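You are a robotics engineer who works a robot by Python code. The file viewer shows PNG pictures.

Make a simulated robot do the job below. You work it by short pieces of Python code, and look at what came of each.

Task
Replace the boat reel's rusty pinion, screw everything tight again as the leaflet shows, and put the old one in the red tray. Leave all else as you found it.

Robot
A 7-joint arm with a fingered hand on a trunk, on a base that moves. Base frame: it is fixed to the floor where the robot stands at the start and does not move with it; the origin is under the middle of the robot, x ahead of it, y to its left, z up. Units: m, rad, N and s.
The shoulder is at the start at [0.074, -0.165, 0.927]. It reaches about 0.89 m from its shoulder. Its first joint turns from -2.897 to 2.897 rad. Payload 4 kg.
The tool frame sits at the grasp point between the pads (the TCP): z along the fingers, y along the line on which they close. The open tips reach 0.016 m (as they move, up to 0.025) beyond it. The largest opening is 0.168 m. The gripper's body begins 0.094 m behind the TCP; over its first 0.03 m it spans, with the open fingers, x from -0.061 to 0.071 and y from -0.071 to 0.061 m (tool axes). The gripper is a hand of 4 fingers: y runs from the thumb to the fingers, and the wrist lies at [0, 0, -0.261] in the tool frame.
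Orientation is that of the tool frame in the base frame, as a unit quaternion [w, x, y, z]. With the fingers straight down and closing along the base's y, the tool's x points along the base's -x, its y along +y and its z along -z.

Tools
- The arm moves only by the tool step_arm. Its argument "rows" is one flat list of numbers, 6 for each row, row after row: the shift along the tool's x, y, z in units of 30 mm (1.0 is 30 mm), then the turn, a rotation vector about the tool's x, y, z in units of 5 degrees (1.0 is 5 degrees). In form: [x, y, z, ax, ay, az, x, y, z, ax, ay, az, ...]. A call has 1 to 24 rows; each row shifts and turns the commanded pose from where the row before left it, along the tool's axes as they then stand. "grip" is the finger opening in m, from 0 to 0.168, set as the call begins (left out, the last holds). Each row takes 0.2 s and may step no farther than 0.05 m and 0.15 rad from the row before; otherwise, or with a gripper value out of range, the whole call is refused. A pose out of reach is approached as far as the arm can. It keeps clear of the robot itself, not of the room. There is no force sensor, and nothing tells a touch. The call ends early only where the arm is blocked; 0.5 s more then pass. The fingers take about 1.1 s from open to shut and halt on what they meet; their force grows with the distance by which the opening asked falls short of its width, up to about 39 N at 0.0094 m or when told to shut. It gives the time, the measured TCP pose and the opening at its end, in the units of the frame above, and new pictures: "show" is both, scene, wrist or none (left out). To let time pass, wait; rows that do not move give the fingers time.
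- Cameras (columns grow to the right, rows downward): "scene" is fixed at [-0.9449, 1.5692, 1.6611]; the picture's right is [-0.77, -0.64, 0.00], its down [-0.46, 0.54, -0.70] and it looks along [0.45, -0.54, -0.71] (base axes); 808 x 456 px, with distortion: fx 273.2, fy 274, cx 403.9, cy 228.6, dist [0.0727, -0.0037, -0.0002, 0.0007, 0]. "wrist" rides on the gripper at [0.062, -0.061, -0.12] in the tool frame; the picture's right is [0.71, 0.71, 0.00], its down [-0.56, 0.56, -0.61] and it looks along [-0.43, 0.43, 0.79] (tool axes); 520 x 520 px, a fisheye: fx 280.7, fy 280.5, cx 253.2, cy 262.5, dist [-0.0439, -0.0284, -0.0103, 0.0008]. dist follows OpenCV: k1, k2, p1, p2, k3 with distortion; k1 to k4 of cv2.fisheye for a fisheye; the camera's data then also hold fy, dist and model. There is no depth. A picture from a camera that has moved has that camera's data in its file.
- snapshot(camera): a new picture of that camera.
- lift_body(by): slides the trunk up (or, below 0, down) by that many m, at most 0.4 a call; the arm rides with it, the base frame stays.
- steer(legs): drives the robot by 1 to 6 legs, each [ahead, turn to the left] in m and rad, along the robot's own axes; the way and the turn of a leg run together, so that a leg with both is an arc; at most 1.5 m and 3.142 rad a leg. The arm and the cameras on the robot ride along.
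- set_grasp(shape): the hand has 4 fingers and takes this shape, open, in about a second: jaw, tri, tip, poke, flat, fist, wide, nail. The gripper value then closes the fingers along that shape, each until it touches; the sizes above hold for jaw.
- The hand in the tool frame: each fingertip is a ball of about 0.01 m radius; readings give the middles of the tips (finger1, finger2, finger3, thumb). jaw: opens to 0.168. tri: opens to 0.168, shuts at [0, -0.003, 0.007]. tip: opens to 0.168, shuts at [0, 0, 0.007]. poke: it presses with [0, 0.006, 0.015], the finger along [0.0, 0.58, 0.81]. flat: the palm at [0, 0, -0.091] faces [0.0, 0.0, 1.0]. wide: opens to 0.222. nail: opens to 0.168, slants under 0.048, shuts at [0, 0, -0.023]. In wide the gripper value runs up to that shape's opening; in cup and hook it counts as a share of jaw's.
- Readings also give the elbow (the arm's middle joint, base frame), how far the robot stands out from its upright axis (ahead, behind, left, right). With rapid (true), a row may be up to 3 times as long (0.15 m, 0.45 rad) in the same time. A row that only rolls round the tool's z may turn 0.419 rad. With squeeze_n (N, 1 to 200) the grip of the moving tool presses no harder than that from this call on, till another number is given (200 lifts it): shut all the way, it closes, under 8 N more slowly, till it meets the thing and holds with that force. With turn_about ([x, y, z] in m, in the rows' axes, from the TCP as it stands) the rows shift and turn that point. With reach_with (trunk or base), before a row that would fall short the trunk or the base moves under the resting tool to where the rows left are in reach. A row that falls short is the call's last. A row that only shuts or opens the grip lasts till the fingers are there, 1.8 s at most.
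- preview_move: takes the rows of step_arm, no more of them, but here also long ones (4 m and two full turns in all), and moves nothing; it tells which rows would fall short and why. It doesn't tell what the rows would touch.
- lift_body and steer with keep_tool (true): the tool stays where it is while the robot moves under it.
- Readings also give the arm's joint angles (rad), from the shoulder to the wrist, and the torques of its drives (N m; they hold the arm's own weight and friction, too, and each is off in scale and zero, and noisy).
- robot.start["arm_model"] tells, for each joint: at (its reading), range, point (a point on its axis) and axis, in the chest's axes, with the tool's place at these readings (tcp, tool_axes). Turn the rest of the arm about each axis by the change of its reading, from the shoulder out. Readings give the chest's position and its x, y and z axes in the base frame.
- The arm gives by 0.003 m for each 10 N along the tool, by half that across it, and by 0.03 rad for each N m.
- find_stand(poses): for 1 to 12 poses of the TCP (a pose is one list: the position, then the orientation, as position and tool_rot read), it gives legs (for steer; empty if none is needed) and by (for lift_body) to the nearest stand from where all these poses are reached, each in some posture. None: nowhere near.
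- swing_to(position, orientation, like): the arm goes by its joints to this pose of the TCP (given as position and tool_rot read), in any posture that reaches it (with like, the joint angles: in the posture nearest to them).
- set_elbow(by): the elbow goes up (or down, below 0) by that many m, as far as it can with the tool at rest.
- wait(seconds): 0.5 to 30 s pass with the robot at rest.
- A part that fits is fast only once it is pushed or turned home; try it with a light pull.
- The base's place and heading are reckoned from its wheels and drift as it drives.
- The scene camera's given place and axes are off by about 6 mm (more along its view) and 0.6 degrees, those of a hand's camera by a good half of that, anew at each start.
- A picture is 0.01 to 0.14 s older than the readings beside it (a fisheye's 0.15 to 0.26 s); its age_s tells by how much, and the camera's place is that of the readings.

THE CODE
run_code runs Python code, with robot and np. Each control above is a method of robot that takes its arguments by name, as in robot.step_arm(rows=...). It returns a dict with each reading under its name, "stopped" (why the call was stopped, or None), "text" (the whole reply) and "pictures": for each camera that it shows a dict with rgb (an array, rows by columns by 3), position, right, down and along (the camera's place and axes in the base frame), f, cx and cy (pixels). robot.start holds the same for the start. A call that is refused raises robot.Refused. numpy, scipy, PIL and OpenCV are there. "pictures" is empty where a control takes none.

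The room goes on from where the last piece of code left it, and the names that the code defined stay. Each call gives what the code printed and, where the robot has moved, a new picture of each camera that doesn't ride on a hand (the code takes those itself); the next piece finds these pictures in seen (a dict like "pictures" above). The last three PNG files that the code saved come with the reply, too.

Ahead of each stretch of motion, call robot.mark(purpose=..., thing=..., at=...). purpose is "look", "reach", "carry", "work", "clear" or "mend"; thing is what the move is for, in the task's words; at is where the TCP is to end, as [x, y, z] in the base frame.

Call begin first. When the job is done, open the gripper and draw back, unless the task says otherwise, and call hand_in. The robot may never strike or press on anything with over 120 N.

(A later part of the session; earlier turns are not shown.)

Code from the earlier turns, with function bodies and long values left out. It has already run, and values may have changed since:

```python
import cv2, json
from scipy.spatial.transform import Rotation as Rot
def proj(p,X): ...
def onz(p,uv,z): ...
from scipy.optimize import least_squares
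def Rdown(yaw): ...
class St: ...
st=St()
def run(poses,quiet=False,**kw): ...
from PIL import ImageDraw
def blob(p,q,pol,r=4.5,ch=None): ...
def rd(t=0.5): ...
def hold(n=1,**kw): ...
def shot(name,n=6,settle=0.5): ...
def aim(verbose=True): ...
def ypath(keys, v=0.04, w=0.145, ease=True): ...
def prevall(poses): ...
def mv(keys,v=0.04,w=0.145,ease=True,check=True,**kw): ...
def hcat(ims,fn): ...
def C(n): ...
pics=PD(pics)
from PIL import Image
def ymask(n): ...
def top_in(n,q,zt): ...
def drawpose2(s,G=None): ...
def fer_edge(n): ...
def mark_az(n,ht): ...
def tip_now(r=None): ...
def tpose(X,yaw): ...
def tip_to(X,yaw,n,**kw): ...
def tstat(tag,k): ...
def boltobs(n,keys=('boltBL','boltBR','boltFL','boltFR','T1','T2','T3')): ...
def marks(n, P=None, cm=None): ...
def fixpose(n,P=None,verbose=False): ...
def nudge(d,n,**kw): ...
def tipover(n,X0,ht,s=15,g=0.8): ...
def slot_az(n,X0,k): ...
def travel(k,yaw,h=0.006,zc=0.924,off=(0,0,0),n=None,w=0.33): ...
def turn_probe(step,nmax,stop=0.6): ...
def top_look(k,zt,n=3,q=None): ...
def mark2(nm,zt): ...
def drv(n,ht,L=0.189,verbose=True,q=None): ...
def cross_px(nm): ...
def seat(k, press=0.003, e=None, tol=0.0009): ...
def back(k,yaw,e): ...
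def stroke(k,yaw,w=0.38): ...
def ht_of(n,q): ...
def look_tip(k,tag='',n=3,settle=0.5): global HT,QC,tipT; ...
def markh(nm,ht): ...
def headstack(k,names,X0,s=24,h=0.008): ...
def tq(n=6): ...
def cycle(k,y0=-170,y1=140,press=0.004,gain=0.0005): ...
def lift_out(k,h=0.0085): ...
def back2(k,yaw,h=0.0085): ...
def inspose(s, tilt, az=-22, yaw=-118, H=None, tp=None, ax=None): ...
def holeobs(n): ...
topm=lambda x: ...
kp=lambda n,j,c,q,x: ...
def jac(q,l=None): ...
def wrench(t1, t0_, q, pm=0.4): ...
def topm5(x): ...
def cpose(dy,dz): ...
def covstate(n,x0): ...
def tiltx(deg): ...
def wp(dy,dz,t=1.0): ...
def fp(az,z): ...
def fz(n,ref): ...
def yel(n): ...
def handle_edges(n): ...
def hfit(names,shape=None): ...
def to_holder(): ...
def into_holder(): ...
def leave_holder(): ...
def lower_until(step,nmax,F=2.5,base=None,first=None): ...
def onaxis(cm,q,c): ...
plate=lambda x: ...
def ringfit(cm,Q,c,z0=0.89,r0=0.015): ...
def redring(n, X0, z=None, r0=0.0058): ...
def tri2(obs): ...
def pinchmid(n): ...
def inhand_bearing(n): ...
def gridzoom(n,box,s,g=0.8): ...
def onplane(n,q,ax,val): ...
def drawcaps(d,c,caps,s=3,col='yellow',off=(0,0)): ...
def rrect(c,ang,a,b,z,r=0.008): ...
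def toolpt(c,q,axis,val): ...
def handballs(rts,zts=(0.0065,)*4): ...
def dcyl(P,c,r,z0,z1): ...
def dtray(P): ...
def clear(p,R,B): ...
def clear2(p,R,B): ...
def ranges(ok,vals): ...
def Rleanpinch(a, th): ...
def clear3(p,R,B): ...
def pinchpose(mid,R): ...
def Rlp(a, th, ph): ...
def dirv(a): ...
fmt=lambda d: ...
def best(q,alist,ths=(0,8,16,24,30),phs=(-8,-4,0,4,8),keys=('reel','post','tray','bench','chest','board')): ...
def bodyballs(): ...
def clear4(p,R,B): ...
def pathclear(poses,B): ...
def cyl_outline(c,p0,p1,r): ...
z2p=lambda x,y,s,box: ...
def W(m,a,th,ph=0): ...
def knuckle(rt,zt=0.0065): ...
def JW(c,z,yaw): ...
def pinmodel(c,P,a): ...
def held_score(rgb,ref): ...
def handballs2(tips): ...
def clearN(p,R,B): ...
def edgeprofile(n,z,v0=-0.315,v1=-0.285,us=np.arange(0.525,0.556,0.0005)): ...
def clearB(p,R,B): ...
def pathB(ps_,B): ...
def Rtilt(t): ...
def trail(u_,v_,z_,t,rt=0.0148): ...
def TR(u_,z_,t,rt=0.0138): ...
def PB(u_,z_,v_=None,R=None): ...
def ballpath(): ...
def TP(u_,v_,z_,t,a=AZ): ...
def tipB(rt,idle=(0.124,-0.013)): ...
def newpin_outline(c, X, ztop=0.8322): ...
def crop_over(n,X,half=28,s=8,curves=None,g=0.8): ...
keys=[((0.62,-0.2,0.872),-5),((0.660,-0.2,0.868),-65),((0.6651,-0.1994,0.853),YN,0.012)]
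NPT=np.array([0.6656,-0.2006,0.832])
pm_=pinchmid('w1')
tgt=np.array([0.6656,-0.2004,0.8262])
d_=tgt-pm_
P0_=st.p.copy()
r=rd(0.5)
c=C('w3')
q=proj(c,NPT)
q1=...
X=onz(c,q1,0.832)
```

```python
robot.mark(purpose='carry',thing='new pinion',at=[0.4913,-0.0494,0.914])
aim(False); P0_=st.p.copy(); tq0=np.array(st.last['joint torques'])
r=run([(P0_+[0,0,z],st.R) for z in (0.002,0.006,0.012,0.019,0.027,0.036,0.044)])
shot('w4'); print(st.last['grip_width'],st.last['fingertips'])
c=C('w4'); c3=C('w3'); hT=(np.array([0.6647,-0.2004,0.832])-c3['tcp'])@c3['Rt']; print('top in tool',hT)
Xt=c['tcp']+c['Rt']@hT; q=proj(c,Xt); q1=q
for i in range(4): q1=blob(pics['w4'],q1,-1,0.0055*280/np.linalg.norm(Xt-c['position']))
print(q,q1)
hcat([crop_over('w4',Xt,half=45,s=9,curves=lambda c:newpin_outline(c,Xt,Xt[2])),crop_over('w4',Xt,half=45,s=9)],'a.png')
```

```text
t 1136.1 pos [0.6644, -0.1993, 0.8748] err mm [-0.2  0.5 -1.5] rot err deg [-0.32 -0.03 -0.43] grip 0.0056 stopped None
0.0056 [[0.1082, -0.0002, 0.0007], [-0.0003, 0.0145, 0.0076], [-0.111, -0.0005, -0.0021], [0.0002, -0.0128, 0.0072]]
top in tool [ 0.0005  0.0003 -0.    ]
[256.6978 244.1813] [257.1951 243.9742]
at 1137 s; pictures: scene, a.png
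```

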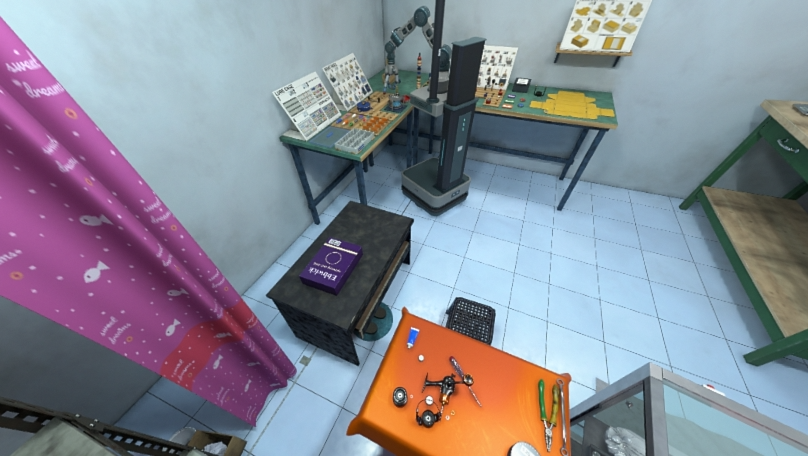

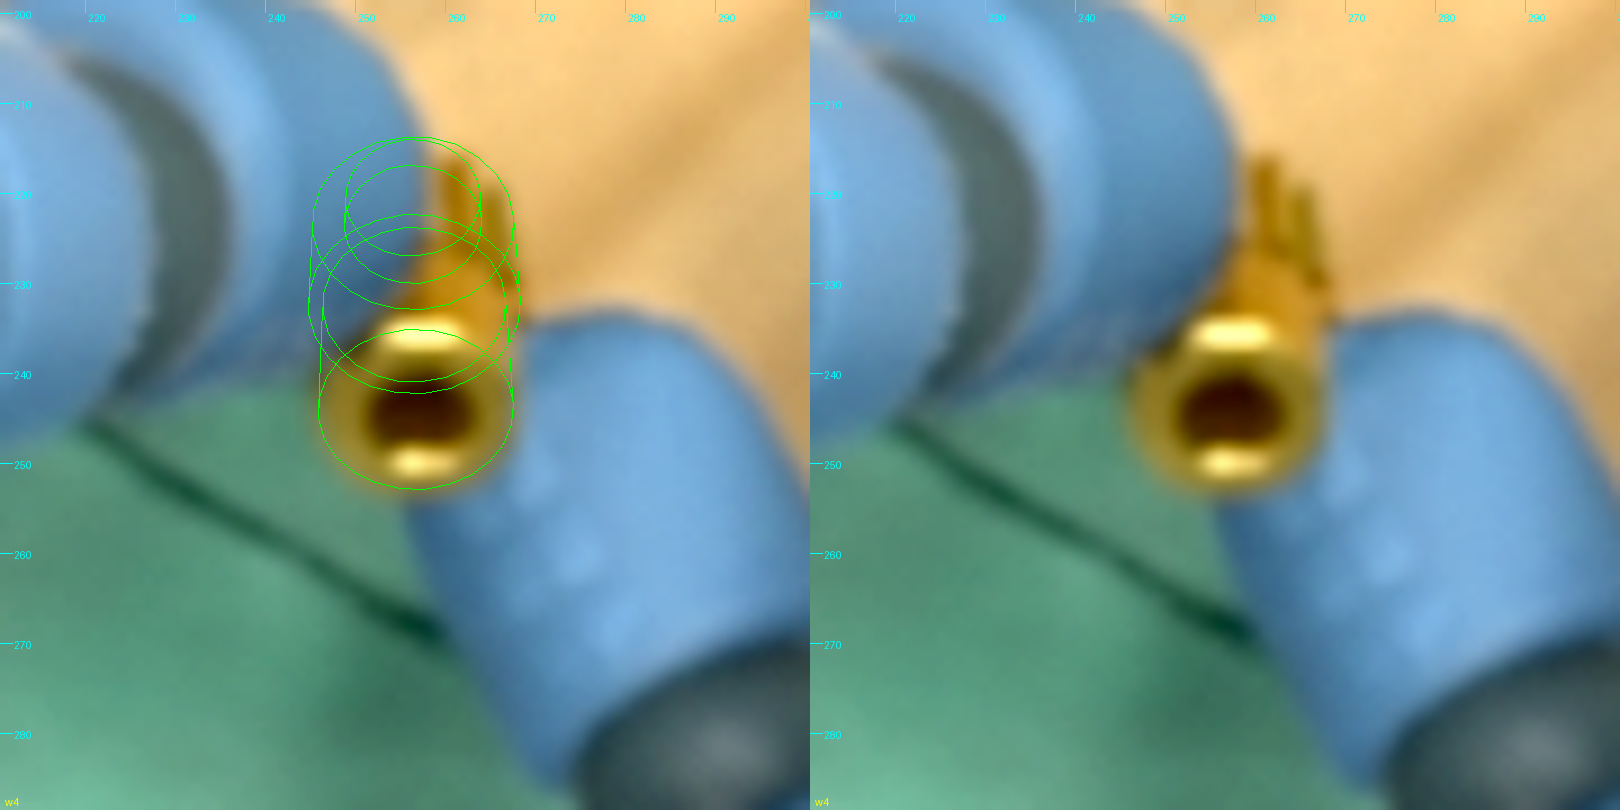

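```python
ST=np.array([0.4913,-0.0494,0.9065])
vis=[]
for n in [k for k in pics if k[0] in 'p' and k[1:].isdigit()]+['v14','v15','v16','v17','v18','v19','v20']:
    c=C(n); q=proj(c,ST); d=np.linalg.norm(ST-c['position'])
    if 10<q[0]<510 and 10<q[1]<340 and np.hypot(q[0]-253,q[1]-262)<250:
        vis.append((n,round(d,3),np.round(q).tolist(),np.round(c['position'],3).tolist(),np.round(c['tcp'],4).tolist()))
for v_ in vis: print(v_)
```

```text
('p1', np.float64(0.21), [255.0, 193.0], [0.415, -0.009, 1.098], [0.4894, -0.048, 0.9771])
('p2', np.float64(0.17), [256.0, 219.0], [0.445, 0.021, 1.054], [0.4911, -0.0499, 0.9328])
('p3', np.float64(0.151), [257.0, 241.0], [0.445, 0.022, 1.031], [0.4903, -0.0493, 0.9101])
('p4', np.float64(0.15), [255.0, 241.0], [0.446, 0.022, 1.031], [0.4915, -0.0491, 0.91])
('p5', np.float64(0.17), [255.0, 223.0], [0.446, 0.023, 1.053], [0.4908, -0.0477, 0.9321])
('p10', np.float64(0.171), [252.0, 224.0], [0.447, 0.025, 1.054], [0.4915, -0.0457, 0.9329])
('p11', np.float64(0.15), [255.0, 243.0], [0.447, 0.022, 1.03], [0.4914, -0.0488, 0.9087])
('p12', np.float64(0.149), [255.0, 243.0], [0.447, 0.022, 1.029], [0.4915, -0.049, 0.9083])
('p13', np.float64(0.158), [254.0, 232.0], [0.447, 0.022, 1.04], [0.4921, -0.0488, 0.9187])
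('p14', np.float64(0.175), [254.0, 217.0], [0.446, 0.023, 1.059], [0.4912, -0.0481, 0.9384])
('v14', np.float64(0.163), [254.0, 224.0], [0.466, 0.03, 1.046], [0.4926, -0.0502, 0.9255])
('v15', np.float64(0.146), [256.0, 245.0], [0.465, 0.03, 1.026], [0.4911, -0.05, 0.9053])
('v16', np.float64(0.153), [256.0, 237.0], [0.465, 0.03, 1.034], [0.4913, -0.0501, 0.913])
('v17', np.float64(0.219), [255.0, 184.0], [0.465, 0.03, 1.108], [0.4913, -0.0499, 0.9874])
('v20', np.float64(0.291), [61.0, 276.0], [0.584, 0.172, 1.071], [0.6261, 0.0993, 0.9495])
at 1137 s; pictures: none, as the robot has not moved
```

```python
def shaft_outline(c,S=None):
    S=ST if S is None else S
    return cyl_outline(c,S,S-[0,0,0.029],0.003)
ims=[crop_over(n,ST-[0,0,0.008],half=30,s=8,curves=shaft_outline) for n in ['p1','p5','p10','p14']]
hcat(ims,'a.png')
ims=[crop_over(n,ST-[0,0,0.008],half=30,s=8) for n in ['p1','p5','p10','p14']]
hcat(ims,'b.png')
ims=[crop_over(n,ST-[0,0,0.008],half=30,s=8) for n in ['p2','p11','p12','p13']]
hcat(ims,'c.png')
```

```text
at 1137 s; pictures: a.png, b.png, c.png
```

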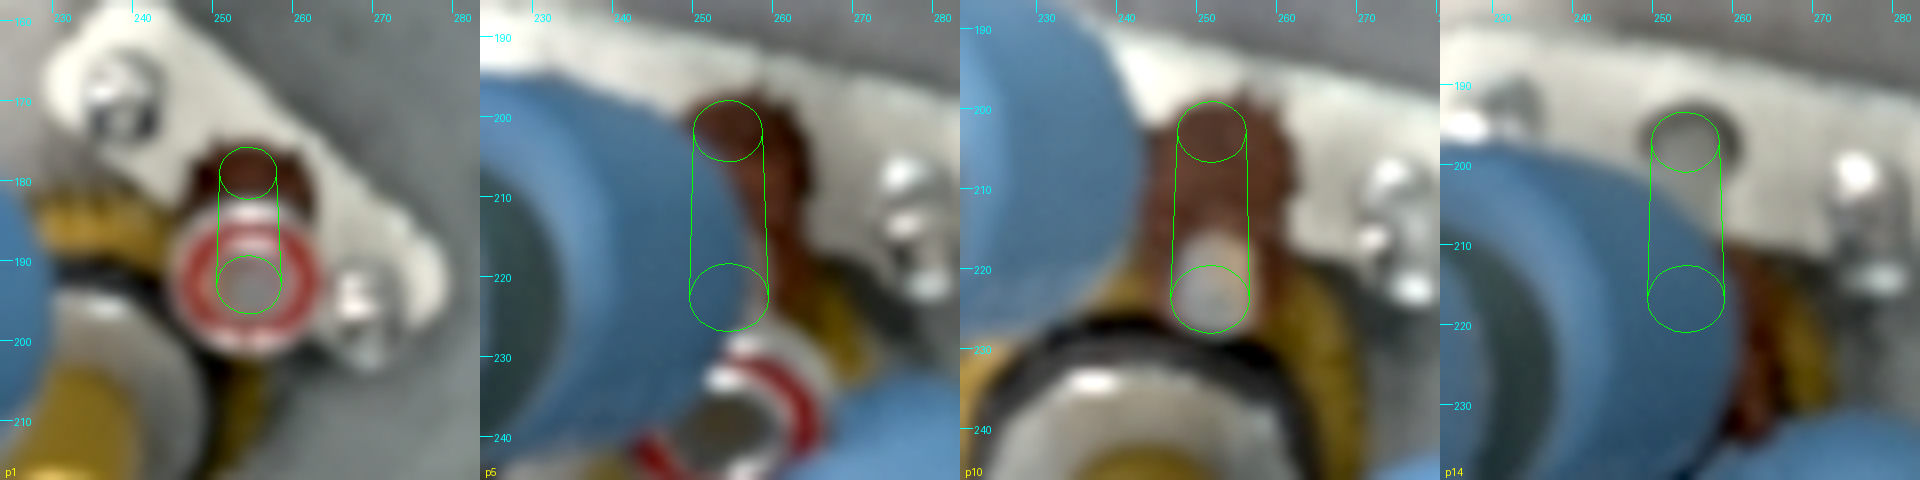

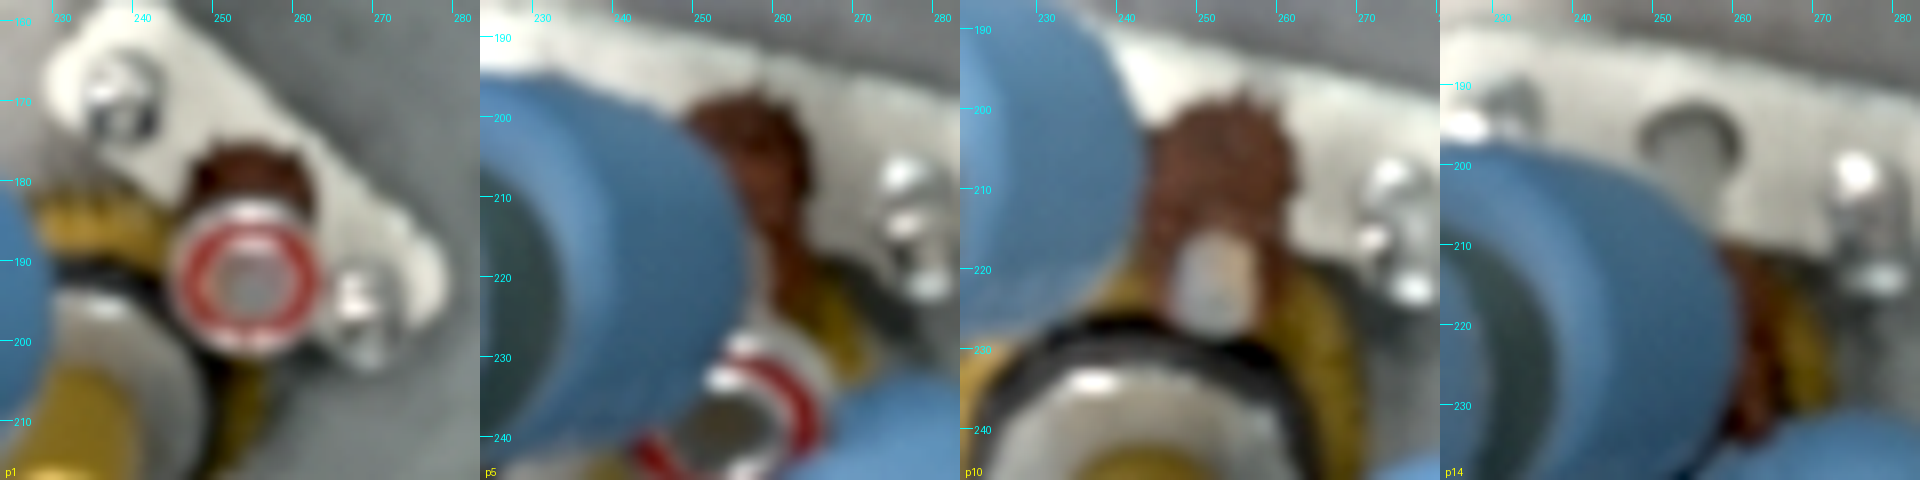

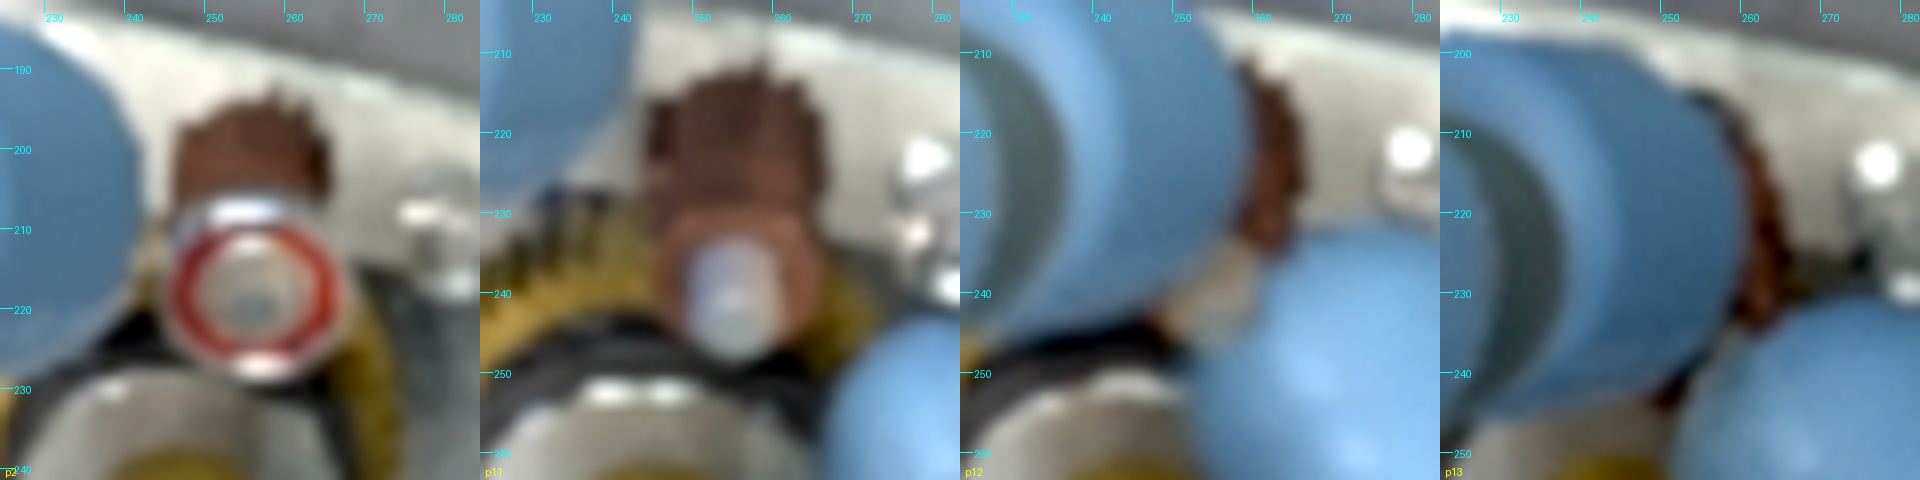

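```python
YB=-102.8
aim(False)
keys=[((0.645,-0.175,0.925),-84,0.03),((0.585,-0.09,0.968),-96,0.03),((0.535,-0.05,0.97),YB,0.025),((0.503,-0.044,0.968),YB,0.018),((0.4908,-0.0478,0.958),YB,0.01)]
ps_=ypath(keys); Bh=np.vstack([tipB(0.0137,(0.109,0.0)),[[0,0,0.008,0.007,1],[0,0,0.019,0.007,1]]])
print(len(ps_),pathB(ps_[2:],Bh)); prevall(ps_)
for p_,R_ in ps_[-8:]: print(np.round(p_,3),round(clearB(p_,R_,Bh)['reel']*1000,1))
for z in (0.95,0.94,0.93,0.92,0.914): print(z,round(clearB(np.array([0.4913,-0.0494,z]),Rdown(YB),tipB(0.0137,(0.109,0.0)))['reel']*1000,1),round(clearB(np.array([0.4913,-0.0494,z]),Rdown(YB),tipB(0.023))['reel']*1000,1))
```

```text
13 {'reel': 8.5, 'post': 64.3, 'plate': 125.7, 'tray': 111.3, 'chest': 113.1, 'board': 97.8, 'rod': 140.1, 'body': 86.6, 'newpin': 82.7, 'pegs': 85.1, 'bolts': 126.0}
[ 0.59  -0.096  0.965] 53.8
[ 0.571 -0.079  0.969] 40.2
[ 0.552 -0.064  0.969] 28.3
[ 0.533 -0.05   0.97 ] 23.2
[ 0.516 -0.046  0.969] 19.7
[ 0.501 -0.045  0.966] 16.8
[ 0.494 -0.047  0.96 ] 10.9
[ 0.491 -0.048  0.958] 8.5
0.95 6.0 7.9
0.94 6.0 7.9
0.93 6.0 7.9
0.92 6.0 7.4
0.914 1.2 1.4
at 1137 s; pictures: scene
```

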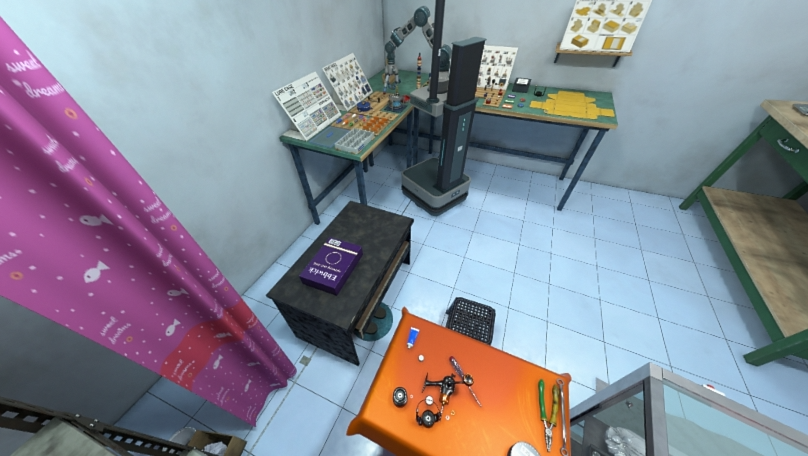

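```python
keys[-1]=((0.4908,-0.0478,0.960),YB,0.01)
r=mv(keys)
shot('w5'); print(fixpose('w5',verbose=True)); print(st.last['grip_width'],st.last['fingertips'])
def heldtop(n,z=0.0):
    c=C(n); Xt=c['tcp']+c['Rt']@hT; q1=proj(c,Xt)
    for i in range(4): q1=blob(pics[n],q1,-1,0.0055*280/np.linalg.norm(Xt-c['position']))
    return q1,toolpt(c,q1,2,z)
print(heldtop('w3'),heldtop('w4'),heldtop('w5'))
c=C('w5'); Xt=c['tcp']+c['Rt']@hT; print(c['tcp'],Xt)
hcat([crop_over('w5',Xt-[0,0,0.03],half=45,s=9,curves=lambda c:newpin_outline(c,Xt,Xt[2])+shaft_outline(c)),crop_over('w5',Xt-[0,0,0.03],half=45,s=9)],'a.png')
Image.fromarray(pics['w5']['rgb']).resize((1040,1040)).save('b.png')
```

```text
t 1139.4 pos [0.4916, -0.0467, 0.9577] err mm [ 0.8  1.1 -2.3] rot err deg [-0.39  0.13 -0.44] grip 0.0054 stopped None
w5 ['boltBL', 'boltFL', 'T1', 'T2', 'T3'] [ 1.12 -1.59 -0.13 -0.   -0.   -0.03] cost 1.7
5
0.0054 [[0.1071, 0.0002, 0.0003], [-0.0001, 0.013, 0.0066], [-0.111, -0.0005, -0.0021], [-0.0002, -0.0132, 0.0071]]
(array([256.7007, 244.1496]), array([0.0005, 0.0003, 0.    ])) (array([257.1951, 243.9742]), array([0.0008, 0.0004, 0.    ])) (array([255.2995, 243.3071]), array([ 0.0004, -0.0006,  0.    ]))
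[ 0.493  -0.0483  0.9578] [ 0.4934 -0.0479  0.9579]
at 1140 s; pictures: scene, a.png, b.png
```

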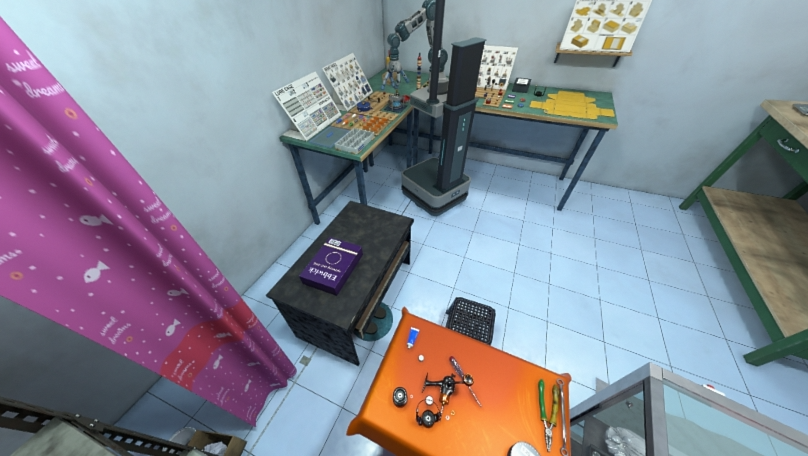

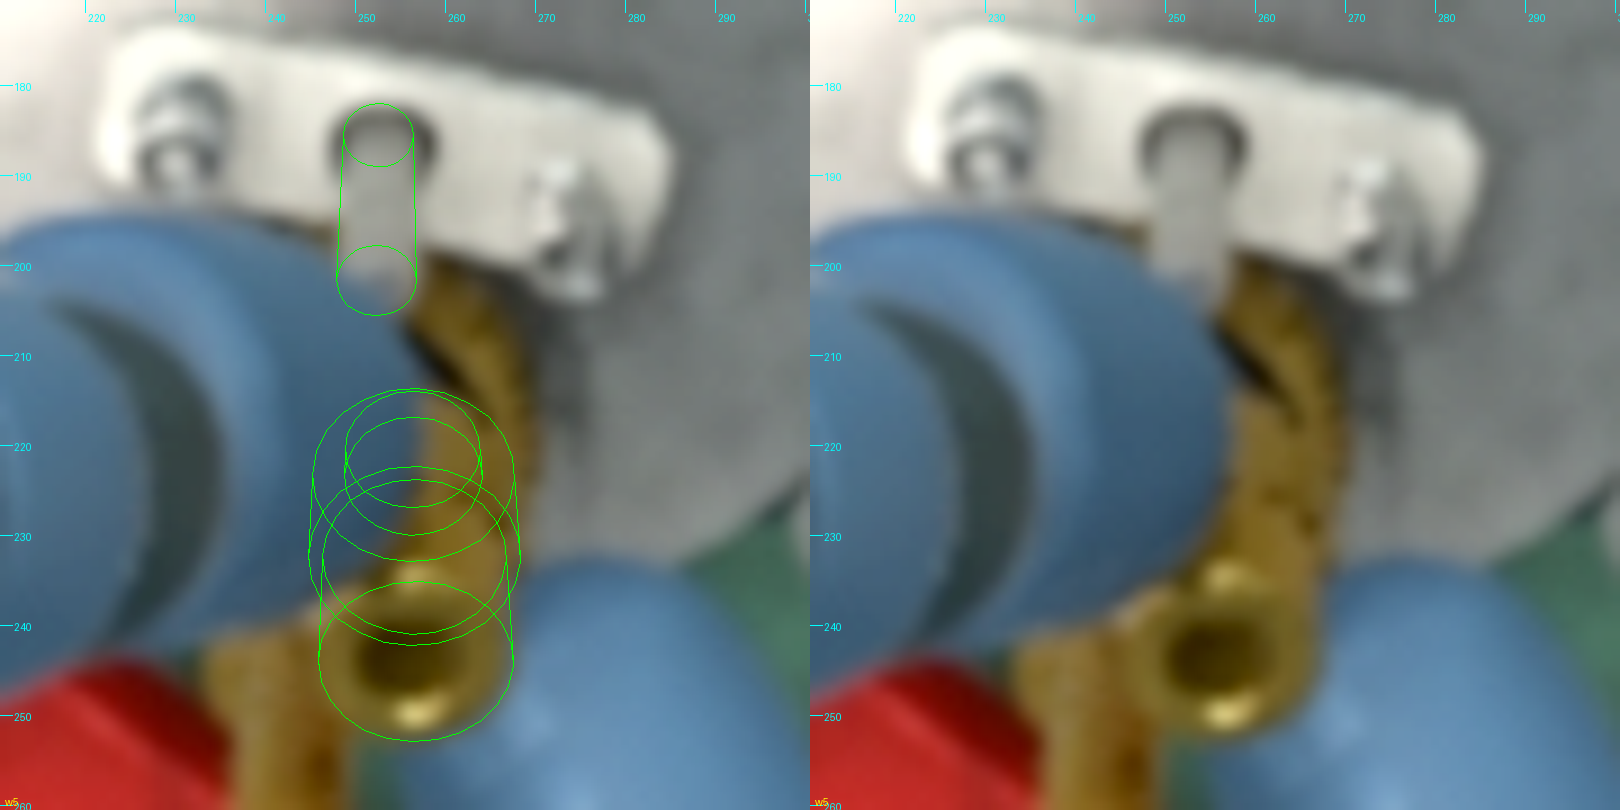

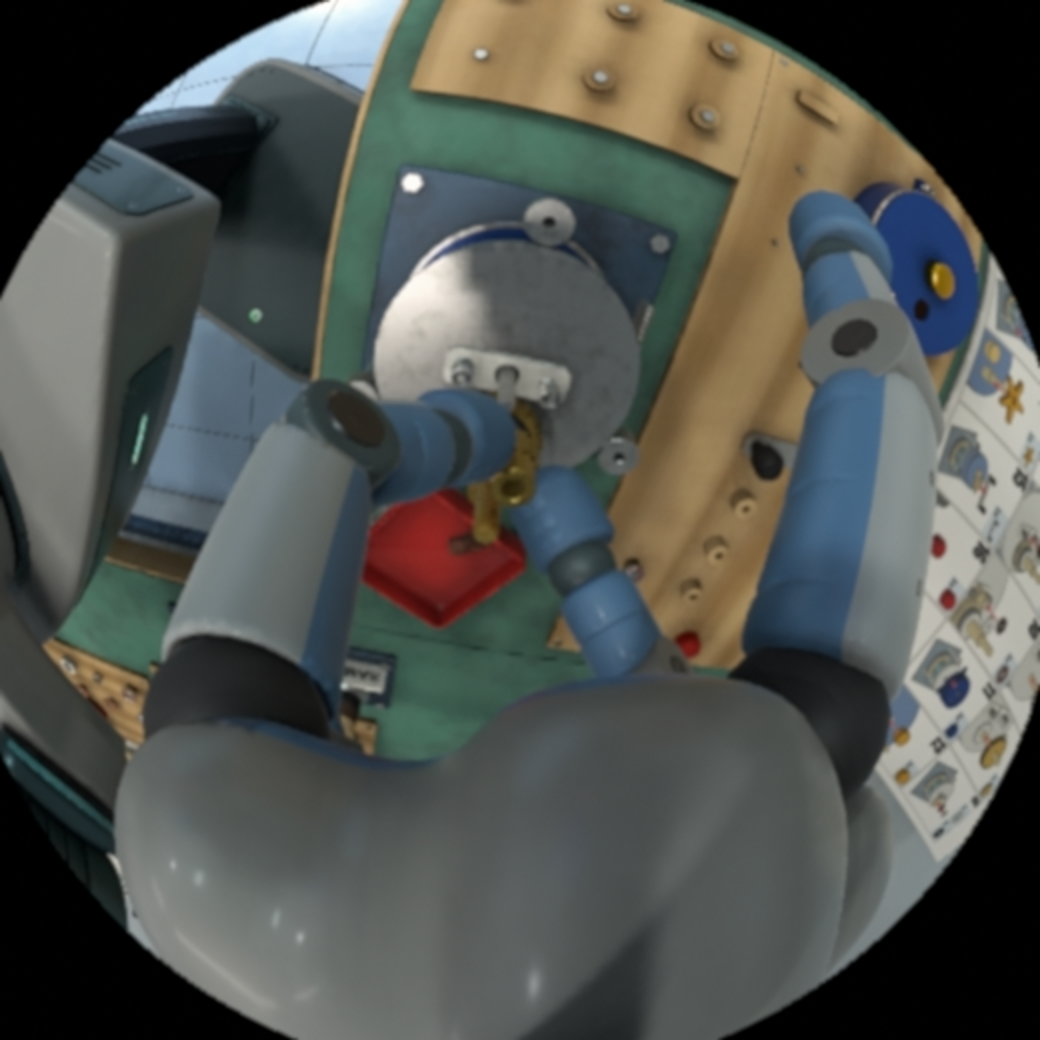

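```python
def chan(n,box,s,f,lo=None,hi=None):
    a=pics[n]['rgb'][box[1]:box[3],box[0]:box[2]].astype(float); g=f(a); lo=np.percentile(g,1) if lo is None else lo; hi=np.percentile(g,99) if hi is None else hi
    im=Image.fromarray((np.clip((g-lo)/(hi-lo),0,1)*255).astype(np.uint8)).resize(((box[2]-box[0])*s,(box[3]-box[1])*s),Image.BICUBIC).convert('RGB'); d=ImageDraw.Draw(im)
    for x in range(box[0]//5*5+5,box[2],5): d.line([((x+.5-box[0])*s,0),((x+.5-box[0])*s,12)],fill='cyan'); d.text(((x+.5-box[0])*s+2,12),str(x),fill='cyan')
    for y in range(box[1]//5*5+5,box[3],5): d.line([(0,(y+.5-box[1])*s),(12,(y+.5-box[1])*s)],fill='cyan'); d.text((14,(y+.5-box[1])*s-4),str(y),fill='cyan')
    return im
box=[240,206,274,258]
sat=lambda a:a[...,2]/(a[...,0]+a[...,1]+10)
hcat([chan(n,box,14,sat,0.0,0.3) for n in ('w2','w3','w4','w5')],'a.png')
hcat([chan(n,box,14,lambda a:a[...,0]) for n in ('w2','w3','w4','w5')],'b.png')
```

```text
at 1140 s; pictures: a.png, b.png
```

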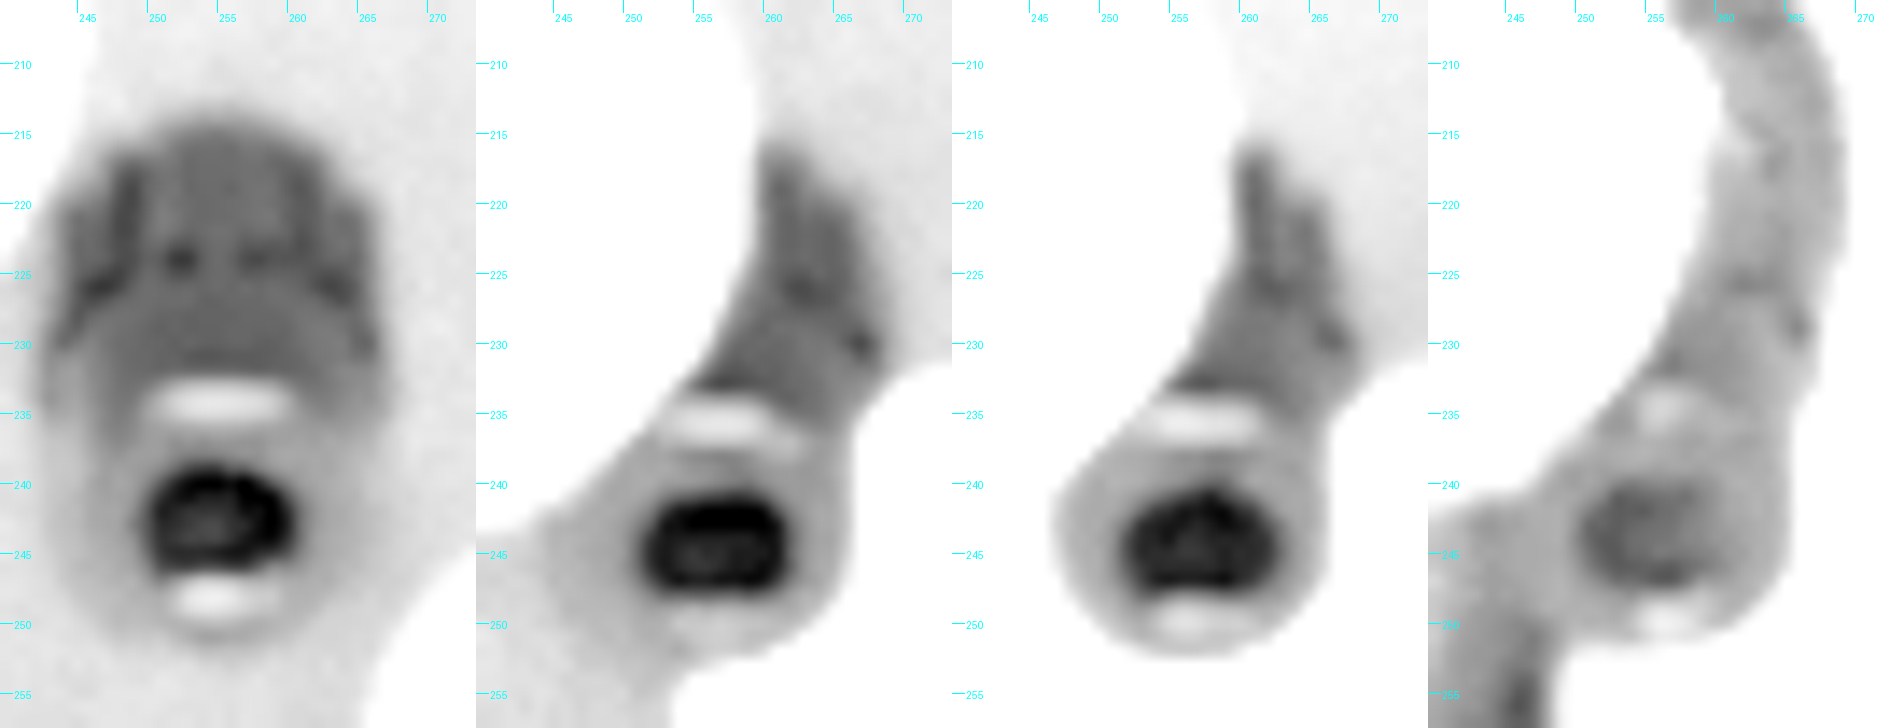

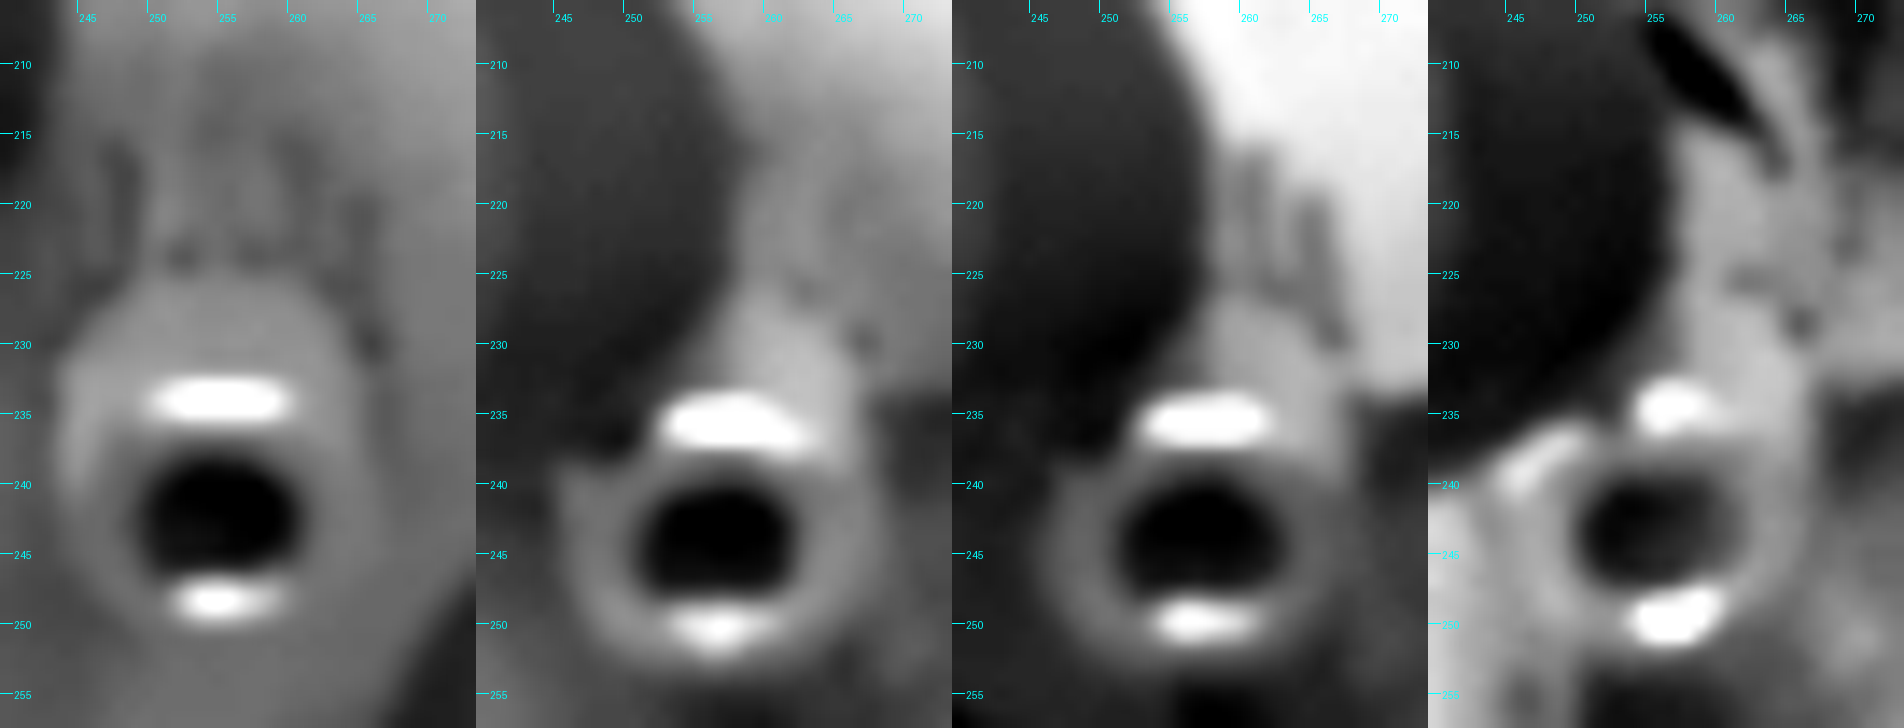

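```python
def tcam(n):
    c=dict(C(n)); Rt=c['Rt']; tp=c['tcp']
    c.update(position=Rt.T@(c['position']-tp),right=Rt.T@c['right'],down=Rt.T@c['down'],along=Rt.T@c['along']); return c
cT=tcam('w2'); c2=C('w2')
top2=toolpt(c2,np.array([255.0,242.5]),2,(np.array([0,0,0.832])-c2['tcp'])@c2['Rt'][:,2] if False else (c2['tcp'][2]-0.832)); ax2=c2['Rt'].T@np.array([0,0,-1.]); print(top2,ax2)
def ppt(top,ax,r,d,ph):
    e1=np.array([1,0,0.])-ax*ax[0]; e1/=np.linalg.norm(e1); e2=np.cross(ax,e1); return top+ax*d+r*(np.cos(ph)*e1+np.sin(ph)*e2)
sp2=[(243.9,229.8),(246.7,225.9),(252.3,224.0),(257.8,223.9),(263.1,226.0),(265.8,230.0)]
bt2={0:(244.6,219.7),1:(248.6,216.6),4:(261.2,216.5),5:(264.7,219.7)}
def f(x):
    rs,ds,ph,rb,db,dph=x; o=[]
    for i,q in enumerate(sp2): o+=list(proj(cT,ppt(top2,ax2,rs/1000,ds/1000,ph+i*np.pi/6))-q)
    for i,q in bt2.items(): o+=list(proj(cT,ppt(top2,ax2,rb/1000,db/1000,ph+(i-2.5)*dph+2.5*np.pi/6))-q)
    return np.array(o)
s=least_squares(f,[6,11,np.radians(-120),6,21,np.pi/6]); print(s.x,np.degrees(s.x[[2,5]]),np.round(s.fun,1)); GEO=s.x
# background shift between w2 and w3
def shift(n0,n1,box):
    a=pics[n0]['rgb'].astype(np.float32).mean(2); b=pics[n1]['rgb'].astype(np.float32).mean(2); W_=np.eye(2,3,dtype=np.float32); W_[:,2]=box[:2]
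    cc,W_=cv2.findTransformECC(a[box[1]:box[3],box[0]:box[2]],b,W_,cv2.MOTION_TRANSLATION,(3,100,1e-6),None,1); return W_[:,2]-box[:2],cc
hcat([Image.fromarray(pics[n]['rgb']).resize((900,900)) for n in('w2','w3')],'a.png')
```

```text
[-0.0004 -0.0001  0.0021] [0.0057 0.0014 1.    ]
[ 6.2288  9.7675 -2.0972  6.8904 18.0094  0.3902] [-120.1592   22.3545] [ 0.3  0.5  0.3  0.1 -0.3 -0.5  0.1 -0.4 -0.2 -0.  -0.1  0.3  0.4 -0.1 -0.3  0.1  0.3  0.2  0.1 -0.2]
at 1140 s; pictures: a.png
```

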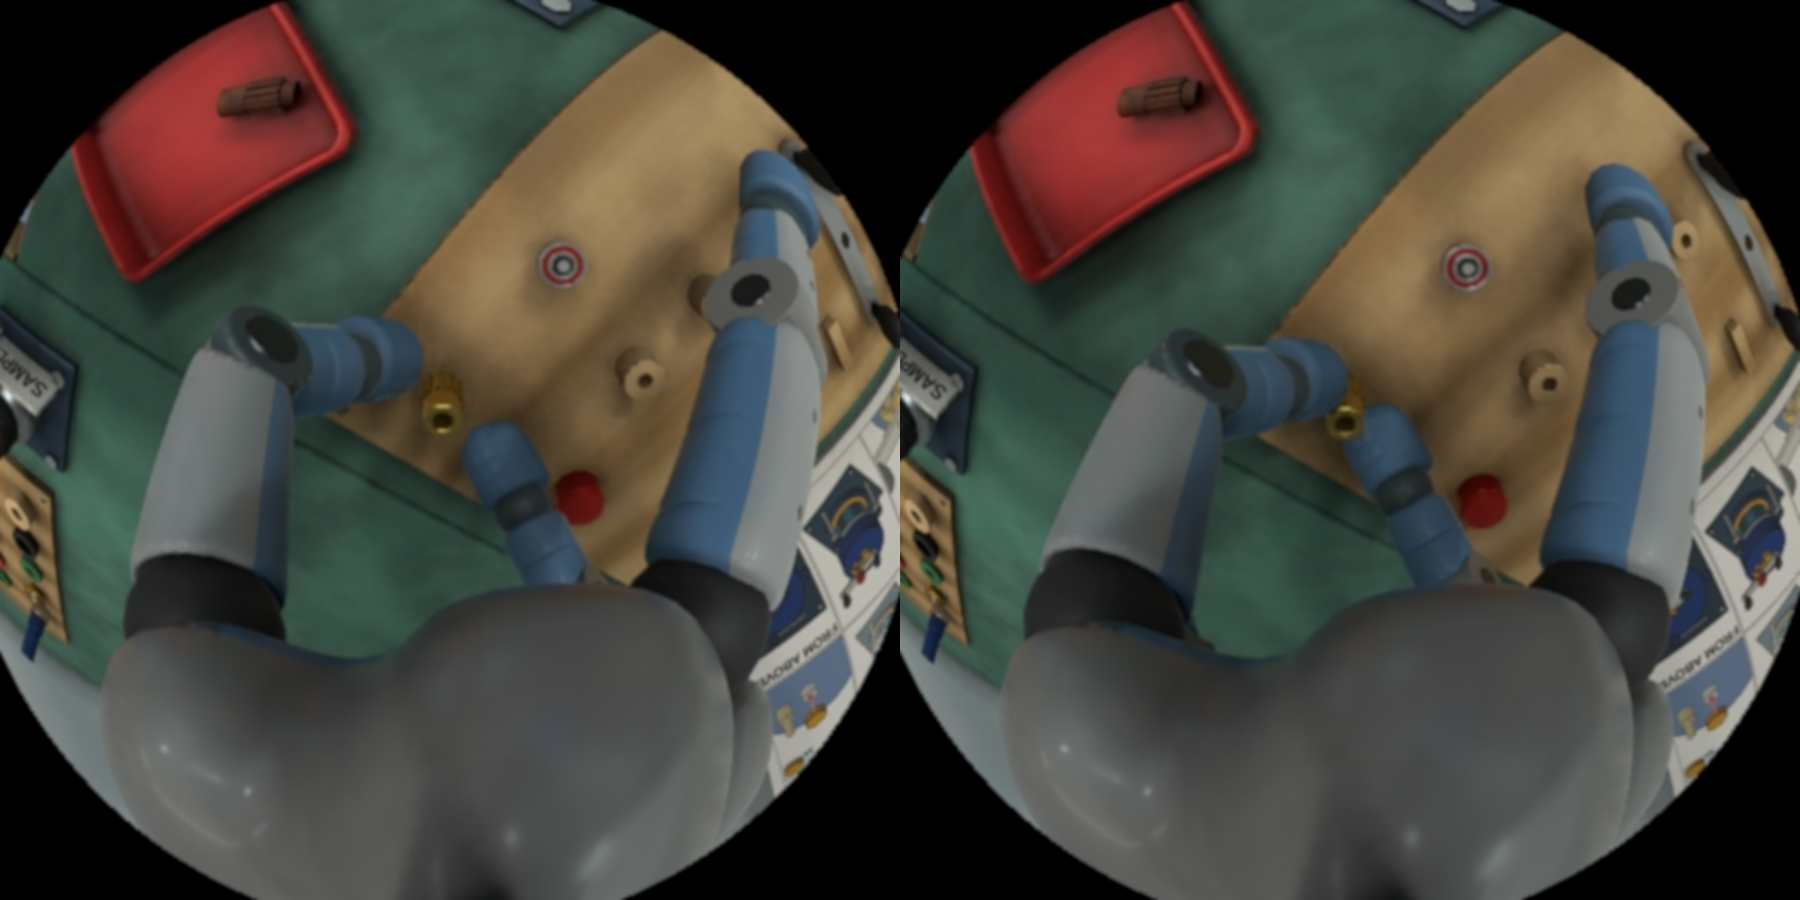

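```python
fe=[((325,153),0.820,15),((370,219),0.8195,14),((335,287),0.82,10),((150,57),0.808,24),((197,72),0.818,16),((80,152),0.818,16),((28,268),0.806,10),((22,320),0.82,16)]
Pw=[];Q3=[]
for (x,y),z,h in fe:
    try:
        d_,cc=shift('w2','w3',[x-h,y-h,x+h,y+h]); print((x,y),np.round(d_,2),round(cc,3))
        if cc>0.97: Pw.append(onz(c2,(x,y),z)); Q3.append(np.array([x,y])+d_)
    except Exception as e: print('x',e)
def movecam(c,x):
    c=dict(c); Q=Rot.from_rotvec(np.radians(x[3:])).as_matrix(); tp=c['tcp']; d=x[:3]/1000
    c.update(position=tp+d+Q@(c['position']-tp),right=Q@c['right'],down=Q@c['down'],along=Q@c['along'],tcp=tp+d,Rt=Q@c['Rt']); return c
s=least_squares(lambda x:np.r_[(proj(movecam(c2,x),np.array(Pw))-np.array(Q3)).ravel()/0.15,x[3:]/0.15],np.zeros(6)); print(np.round(s.x,2),np.round(s.fun*0.15,2))
c3r=movecam(c2,s.x); T2w=c2['tcp']+c2['Rt']@top2
print('top if unmoved',proj(c3r,T2w),'seen (256.7,244.5); in tool',(T2w-c3r['tcp'])@c3r['Rt']*1000,'seen at',toolpt(c3r,np.array([256.7,244.5]),2,((T2w-c3r['tcp'])@c3r['Rt'])[2])*1000)
for i in (3,4,5):
    a_=ppt(top2,ax2,GEO[0]/1000,GEO[1]/1000,GEO[2]+i*np.pi/6); print('spot',i,proj(c3r,c2['tcp']+c2['Rt']@a_)-proj(cT,a_)+sp2[i])
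for i in (4,5):
    a_=ppt(top2,ax2,GEO[3]/1000,GEO[4]/1000,GEO[2]+(i-2.5)*GEO[5]+2.5*np.pi/6); print('bottom',i,proj(c3r,c2['tcp']+c2['Rt']@a_)-proj(cT,a_)+bt2[i])
```

```text
(325, 153) [2.64 1.45] 0.913
(370, 219) [2.36 1.97] 0.971
(335, 287) [0.73 1.52] 0.97
(150, 57) [ 0.75 -0.18] 0.998
(197, 72) [1.4 0.2] 0.998
(80, 152) [-0.23  0.99] 0.988
(28, 268) [-0.19  1.43] 0.995
(22, 320) [-0.02  1.27] 0.997
[-0.87 -0.54 -1.44  0.03 -0.16  0.06] [-0.41 -0.13  0.71  0.14 -0.12  0.09  0.04  0.13  0.01  0.04 -0.15 -0.18 -0.16 -0.12  0.03 -0.16  0.06]
top if unmoved [256.7855 244.6454] seen (256.7,244.5); in tool [0.0186 0.8837 0.6586] seen at [0.0524 0.7853 0.6586]
spot 3 [259.5261 225.8307]
spot 4 [264.8434 227.9367]
spot 5 [267.5353 231.9421]
bottom 4 [262.8428 218.2733]
bottom 5 [266.3473 221.4807]
at 1140 s; pictures: none, as the robot has not moved
```

```python
res2=f(GEO).reshape(-1,2)
def hang(n,bore,sp,bt,ztop,prior=3.0):
    c=tcam(n); top=toolpt(C(n),np.array(bore),2,ztop)
    def g(x):
        ax=np.array([np.radians(x[0]),np.radians(x[1]),1]); ax/=np.linalg.norm(ax); o=[]
        for i,q in sp.items(): o+=list((proj(c,ppt(top,ax,GEO[0]/1000,GEO[1]/1000,GEO[2]+i*np.pi/6+np.radians(x[2])))-res2[i]-q)/0.3)
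        for i,q in bt.items(): o+=list((proj(c,ppt(top,ax,GEO[3]/1000,GEO[4]/1000,GEO[2]+(i-2.5)*GEO[5]+2.5*np.pi/6+np.radians(x[2])))-res2[4+i]-q)/0.3)
        return np.r_[o,x[:2]/prior]
    s=least_squares(g,[0,0,-12]); cov=np.linalg.inv(s.jac.T@s.jac); ax=np.array([np.radians(s.x[0]),np.radians(s.x[1]),1]); ax/=np.linalg.norm(ax)
    print(n,'top',np.round(top*1000,2),'tilt,phase',np.round(s.x,2),'sd',np.round(np.sqrt(np.diag(cov)),2),'bottom',np.round((top+0.025*ax)*1000,2),np.round(s.fun,1)); return top,ax
hang('w3',(256.7,244.5),{4:(262.6,226.2),5:(267.0,229.9)},{4:(261.0,216.3),5:(265.2,219.7)},0.00066)
hang('w4',(257.1,244.3),{4:(262.3,226.2),5:(266.7,229.7)},{4:(261.1,216.3),5:(265.2,219.5)},0.0005)
hang('w5',(256.0,243.5),{4:(262.0,225.6),5:(266.0,228.7)},{},0.0002)
c=C('w5'); print('shaft in tool',(ST-c['tcp'])@c['Rt']*1000, c['Rt'].T@np.array([0,0,-1.]))
hcat([chan('w5',[238,176,272,228],16,lambda a:a[...,2]),chan('w5',[238,176,272,228],16,lambda a:a[...,0]),chan('w5',[238,176,272,228],16,lambda a:a[...,0]-a[...,2])],'a.png')
print(proj(c,ST),proj(c,ST-[0,0,0.0255]),proj(c,ST-[0,0,0.012]))
```

```text
w3 top [0.05 0.79 0.66] tilt,phase [  1.63   0.19 -13.29] sd [0.48 1.15 2.55] bottom [ 0.76  0.87 25.65] [ 1.6  0.4 -0.3 -0.7 -0.4  1.7 -0.3 -1.3  0.5  0.1]
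w4 top [0.37 0.77 0.5 ] tilt,phase [  0.68   0.57 -14.89] sd [0.48 1.14 2.55] bottom [ 0.66  1.01 25.5 ] [ 2.5 -0.3  1.1 -1.  -1.3  1.7 -0.6 -0.9  0.2  0.2]
w5 top [ 0.46 -0.16  0.2 ] tilt,phase [ -0.11   0.98 -14.4 ] sd [0.91 2.22 3.61] bottom [ 0.41  0.27 25.2 ] [ 0.1 -0.5 -0.1  0.3 -0.   0.3]
shaft in tool [-1.1064 -1.3498 51.3509] [0.0062 0.0006 1.    ]
[252.3407 201.7108] [252.5243 187.2879] [252.432  194.5054]
at 1140 s; pictures: a.png
```

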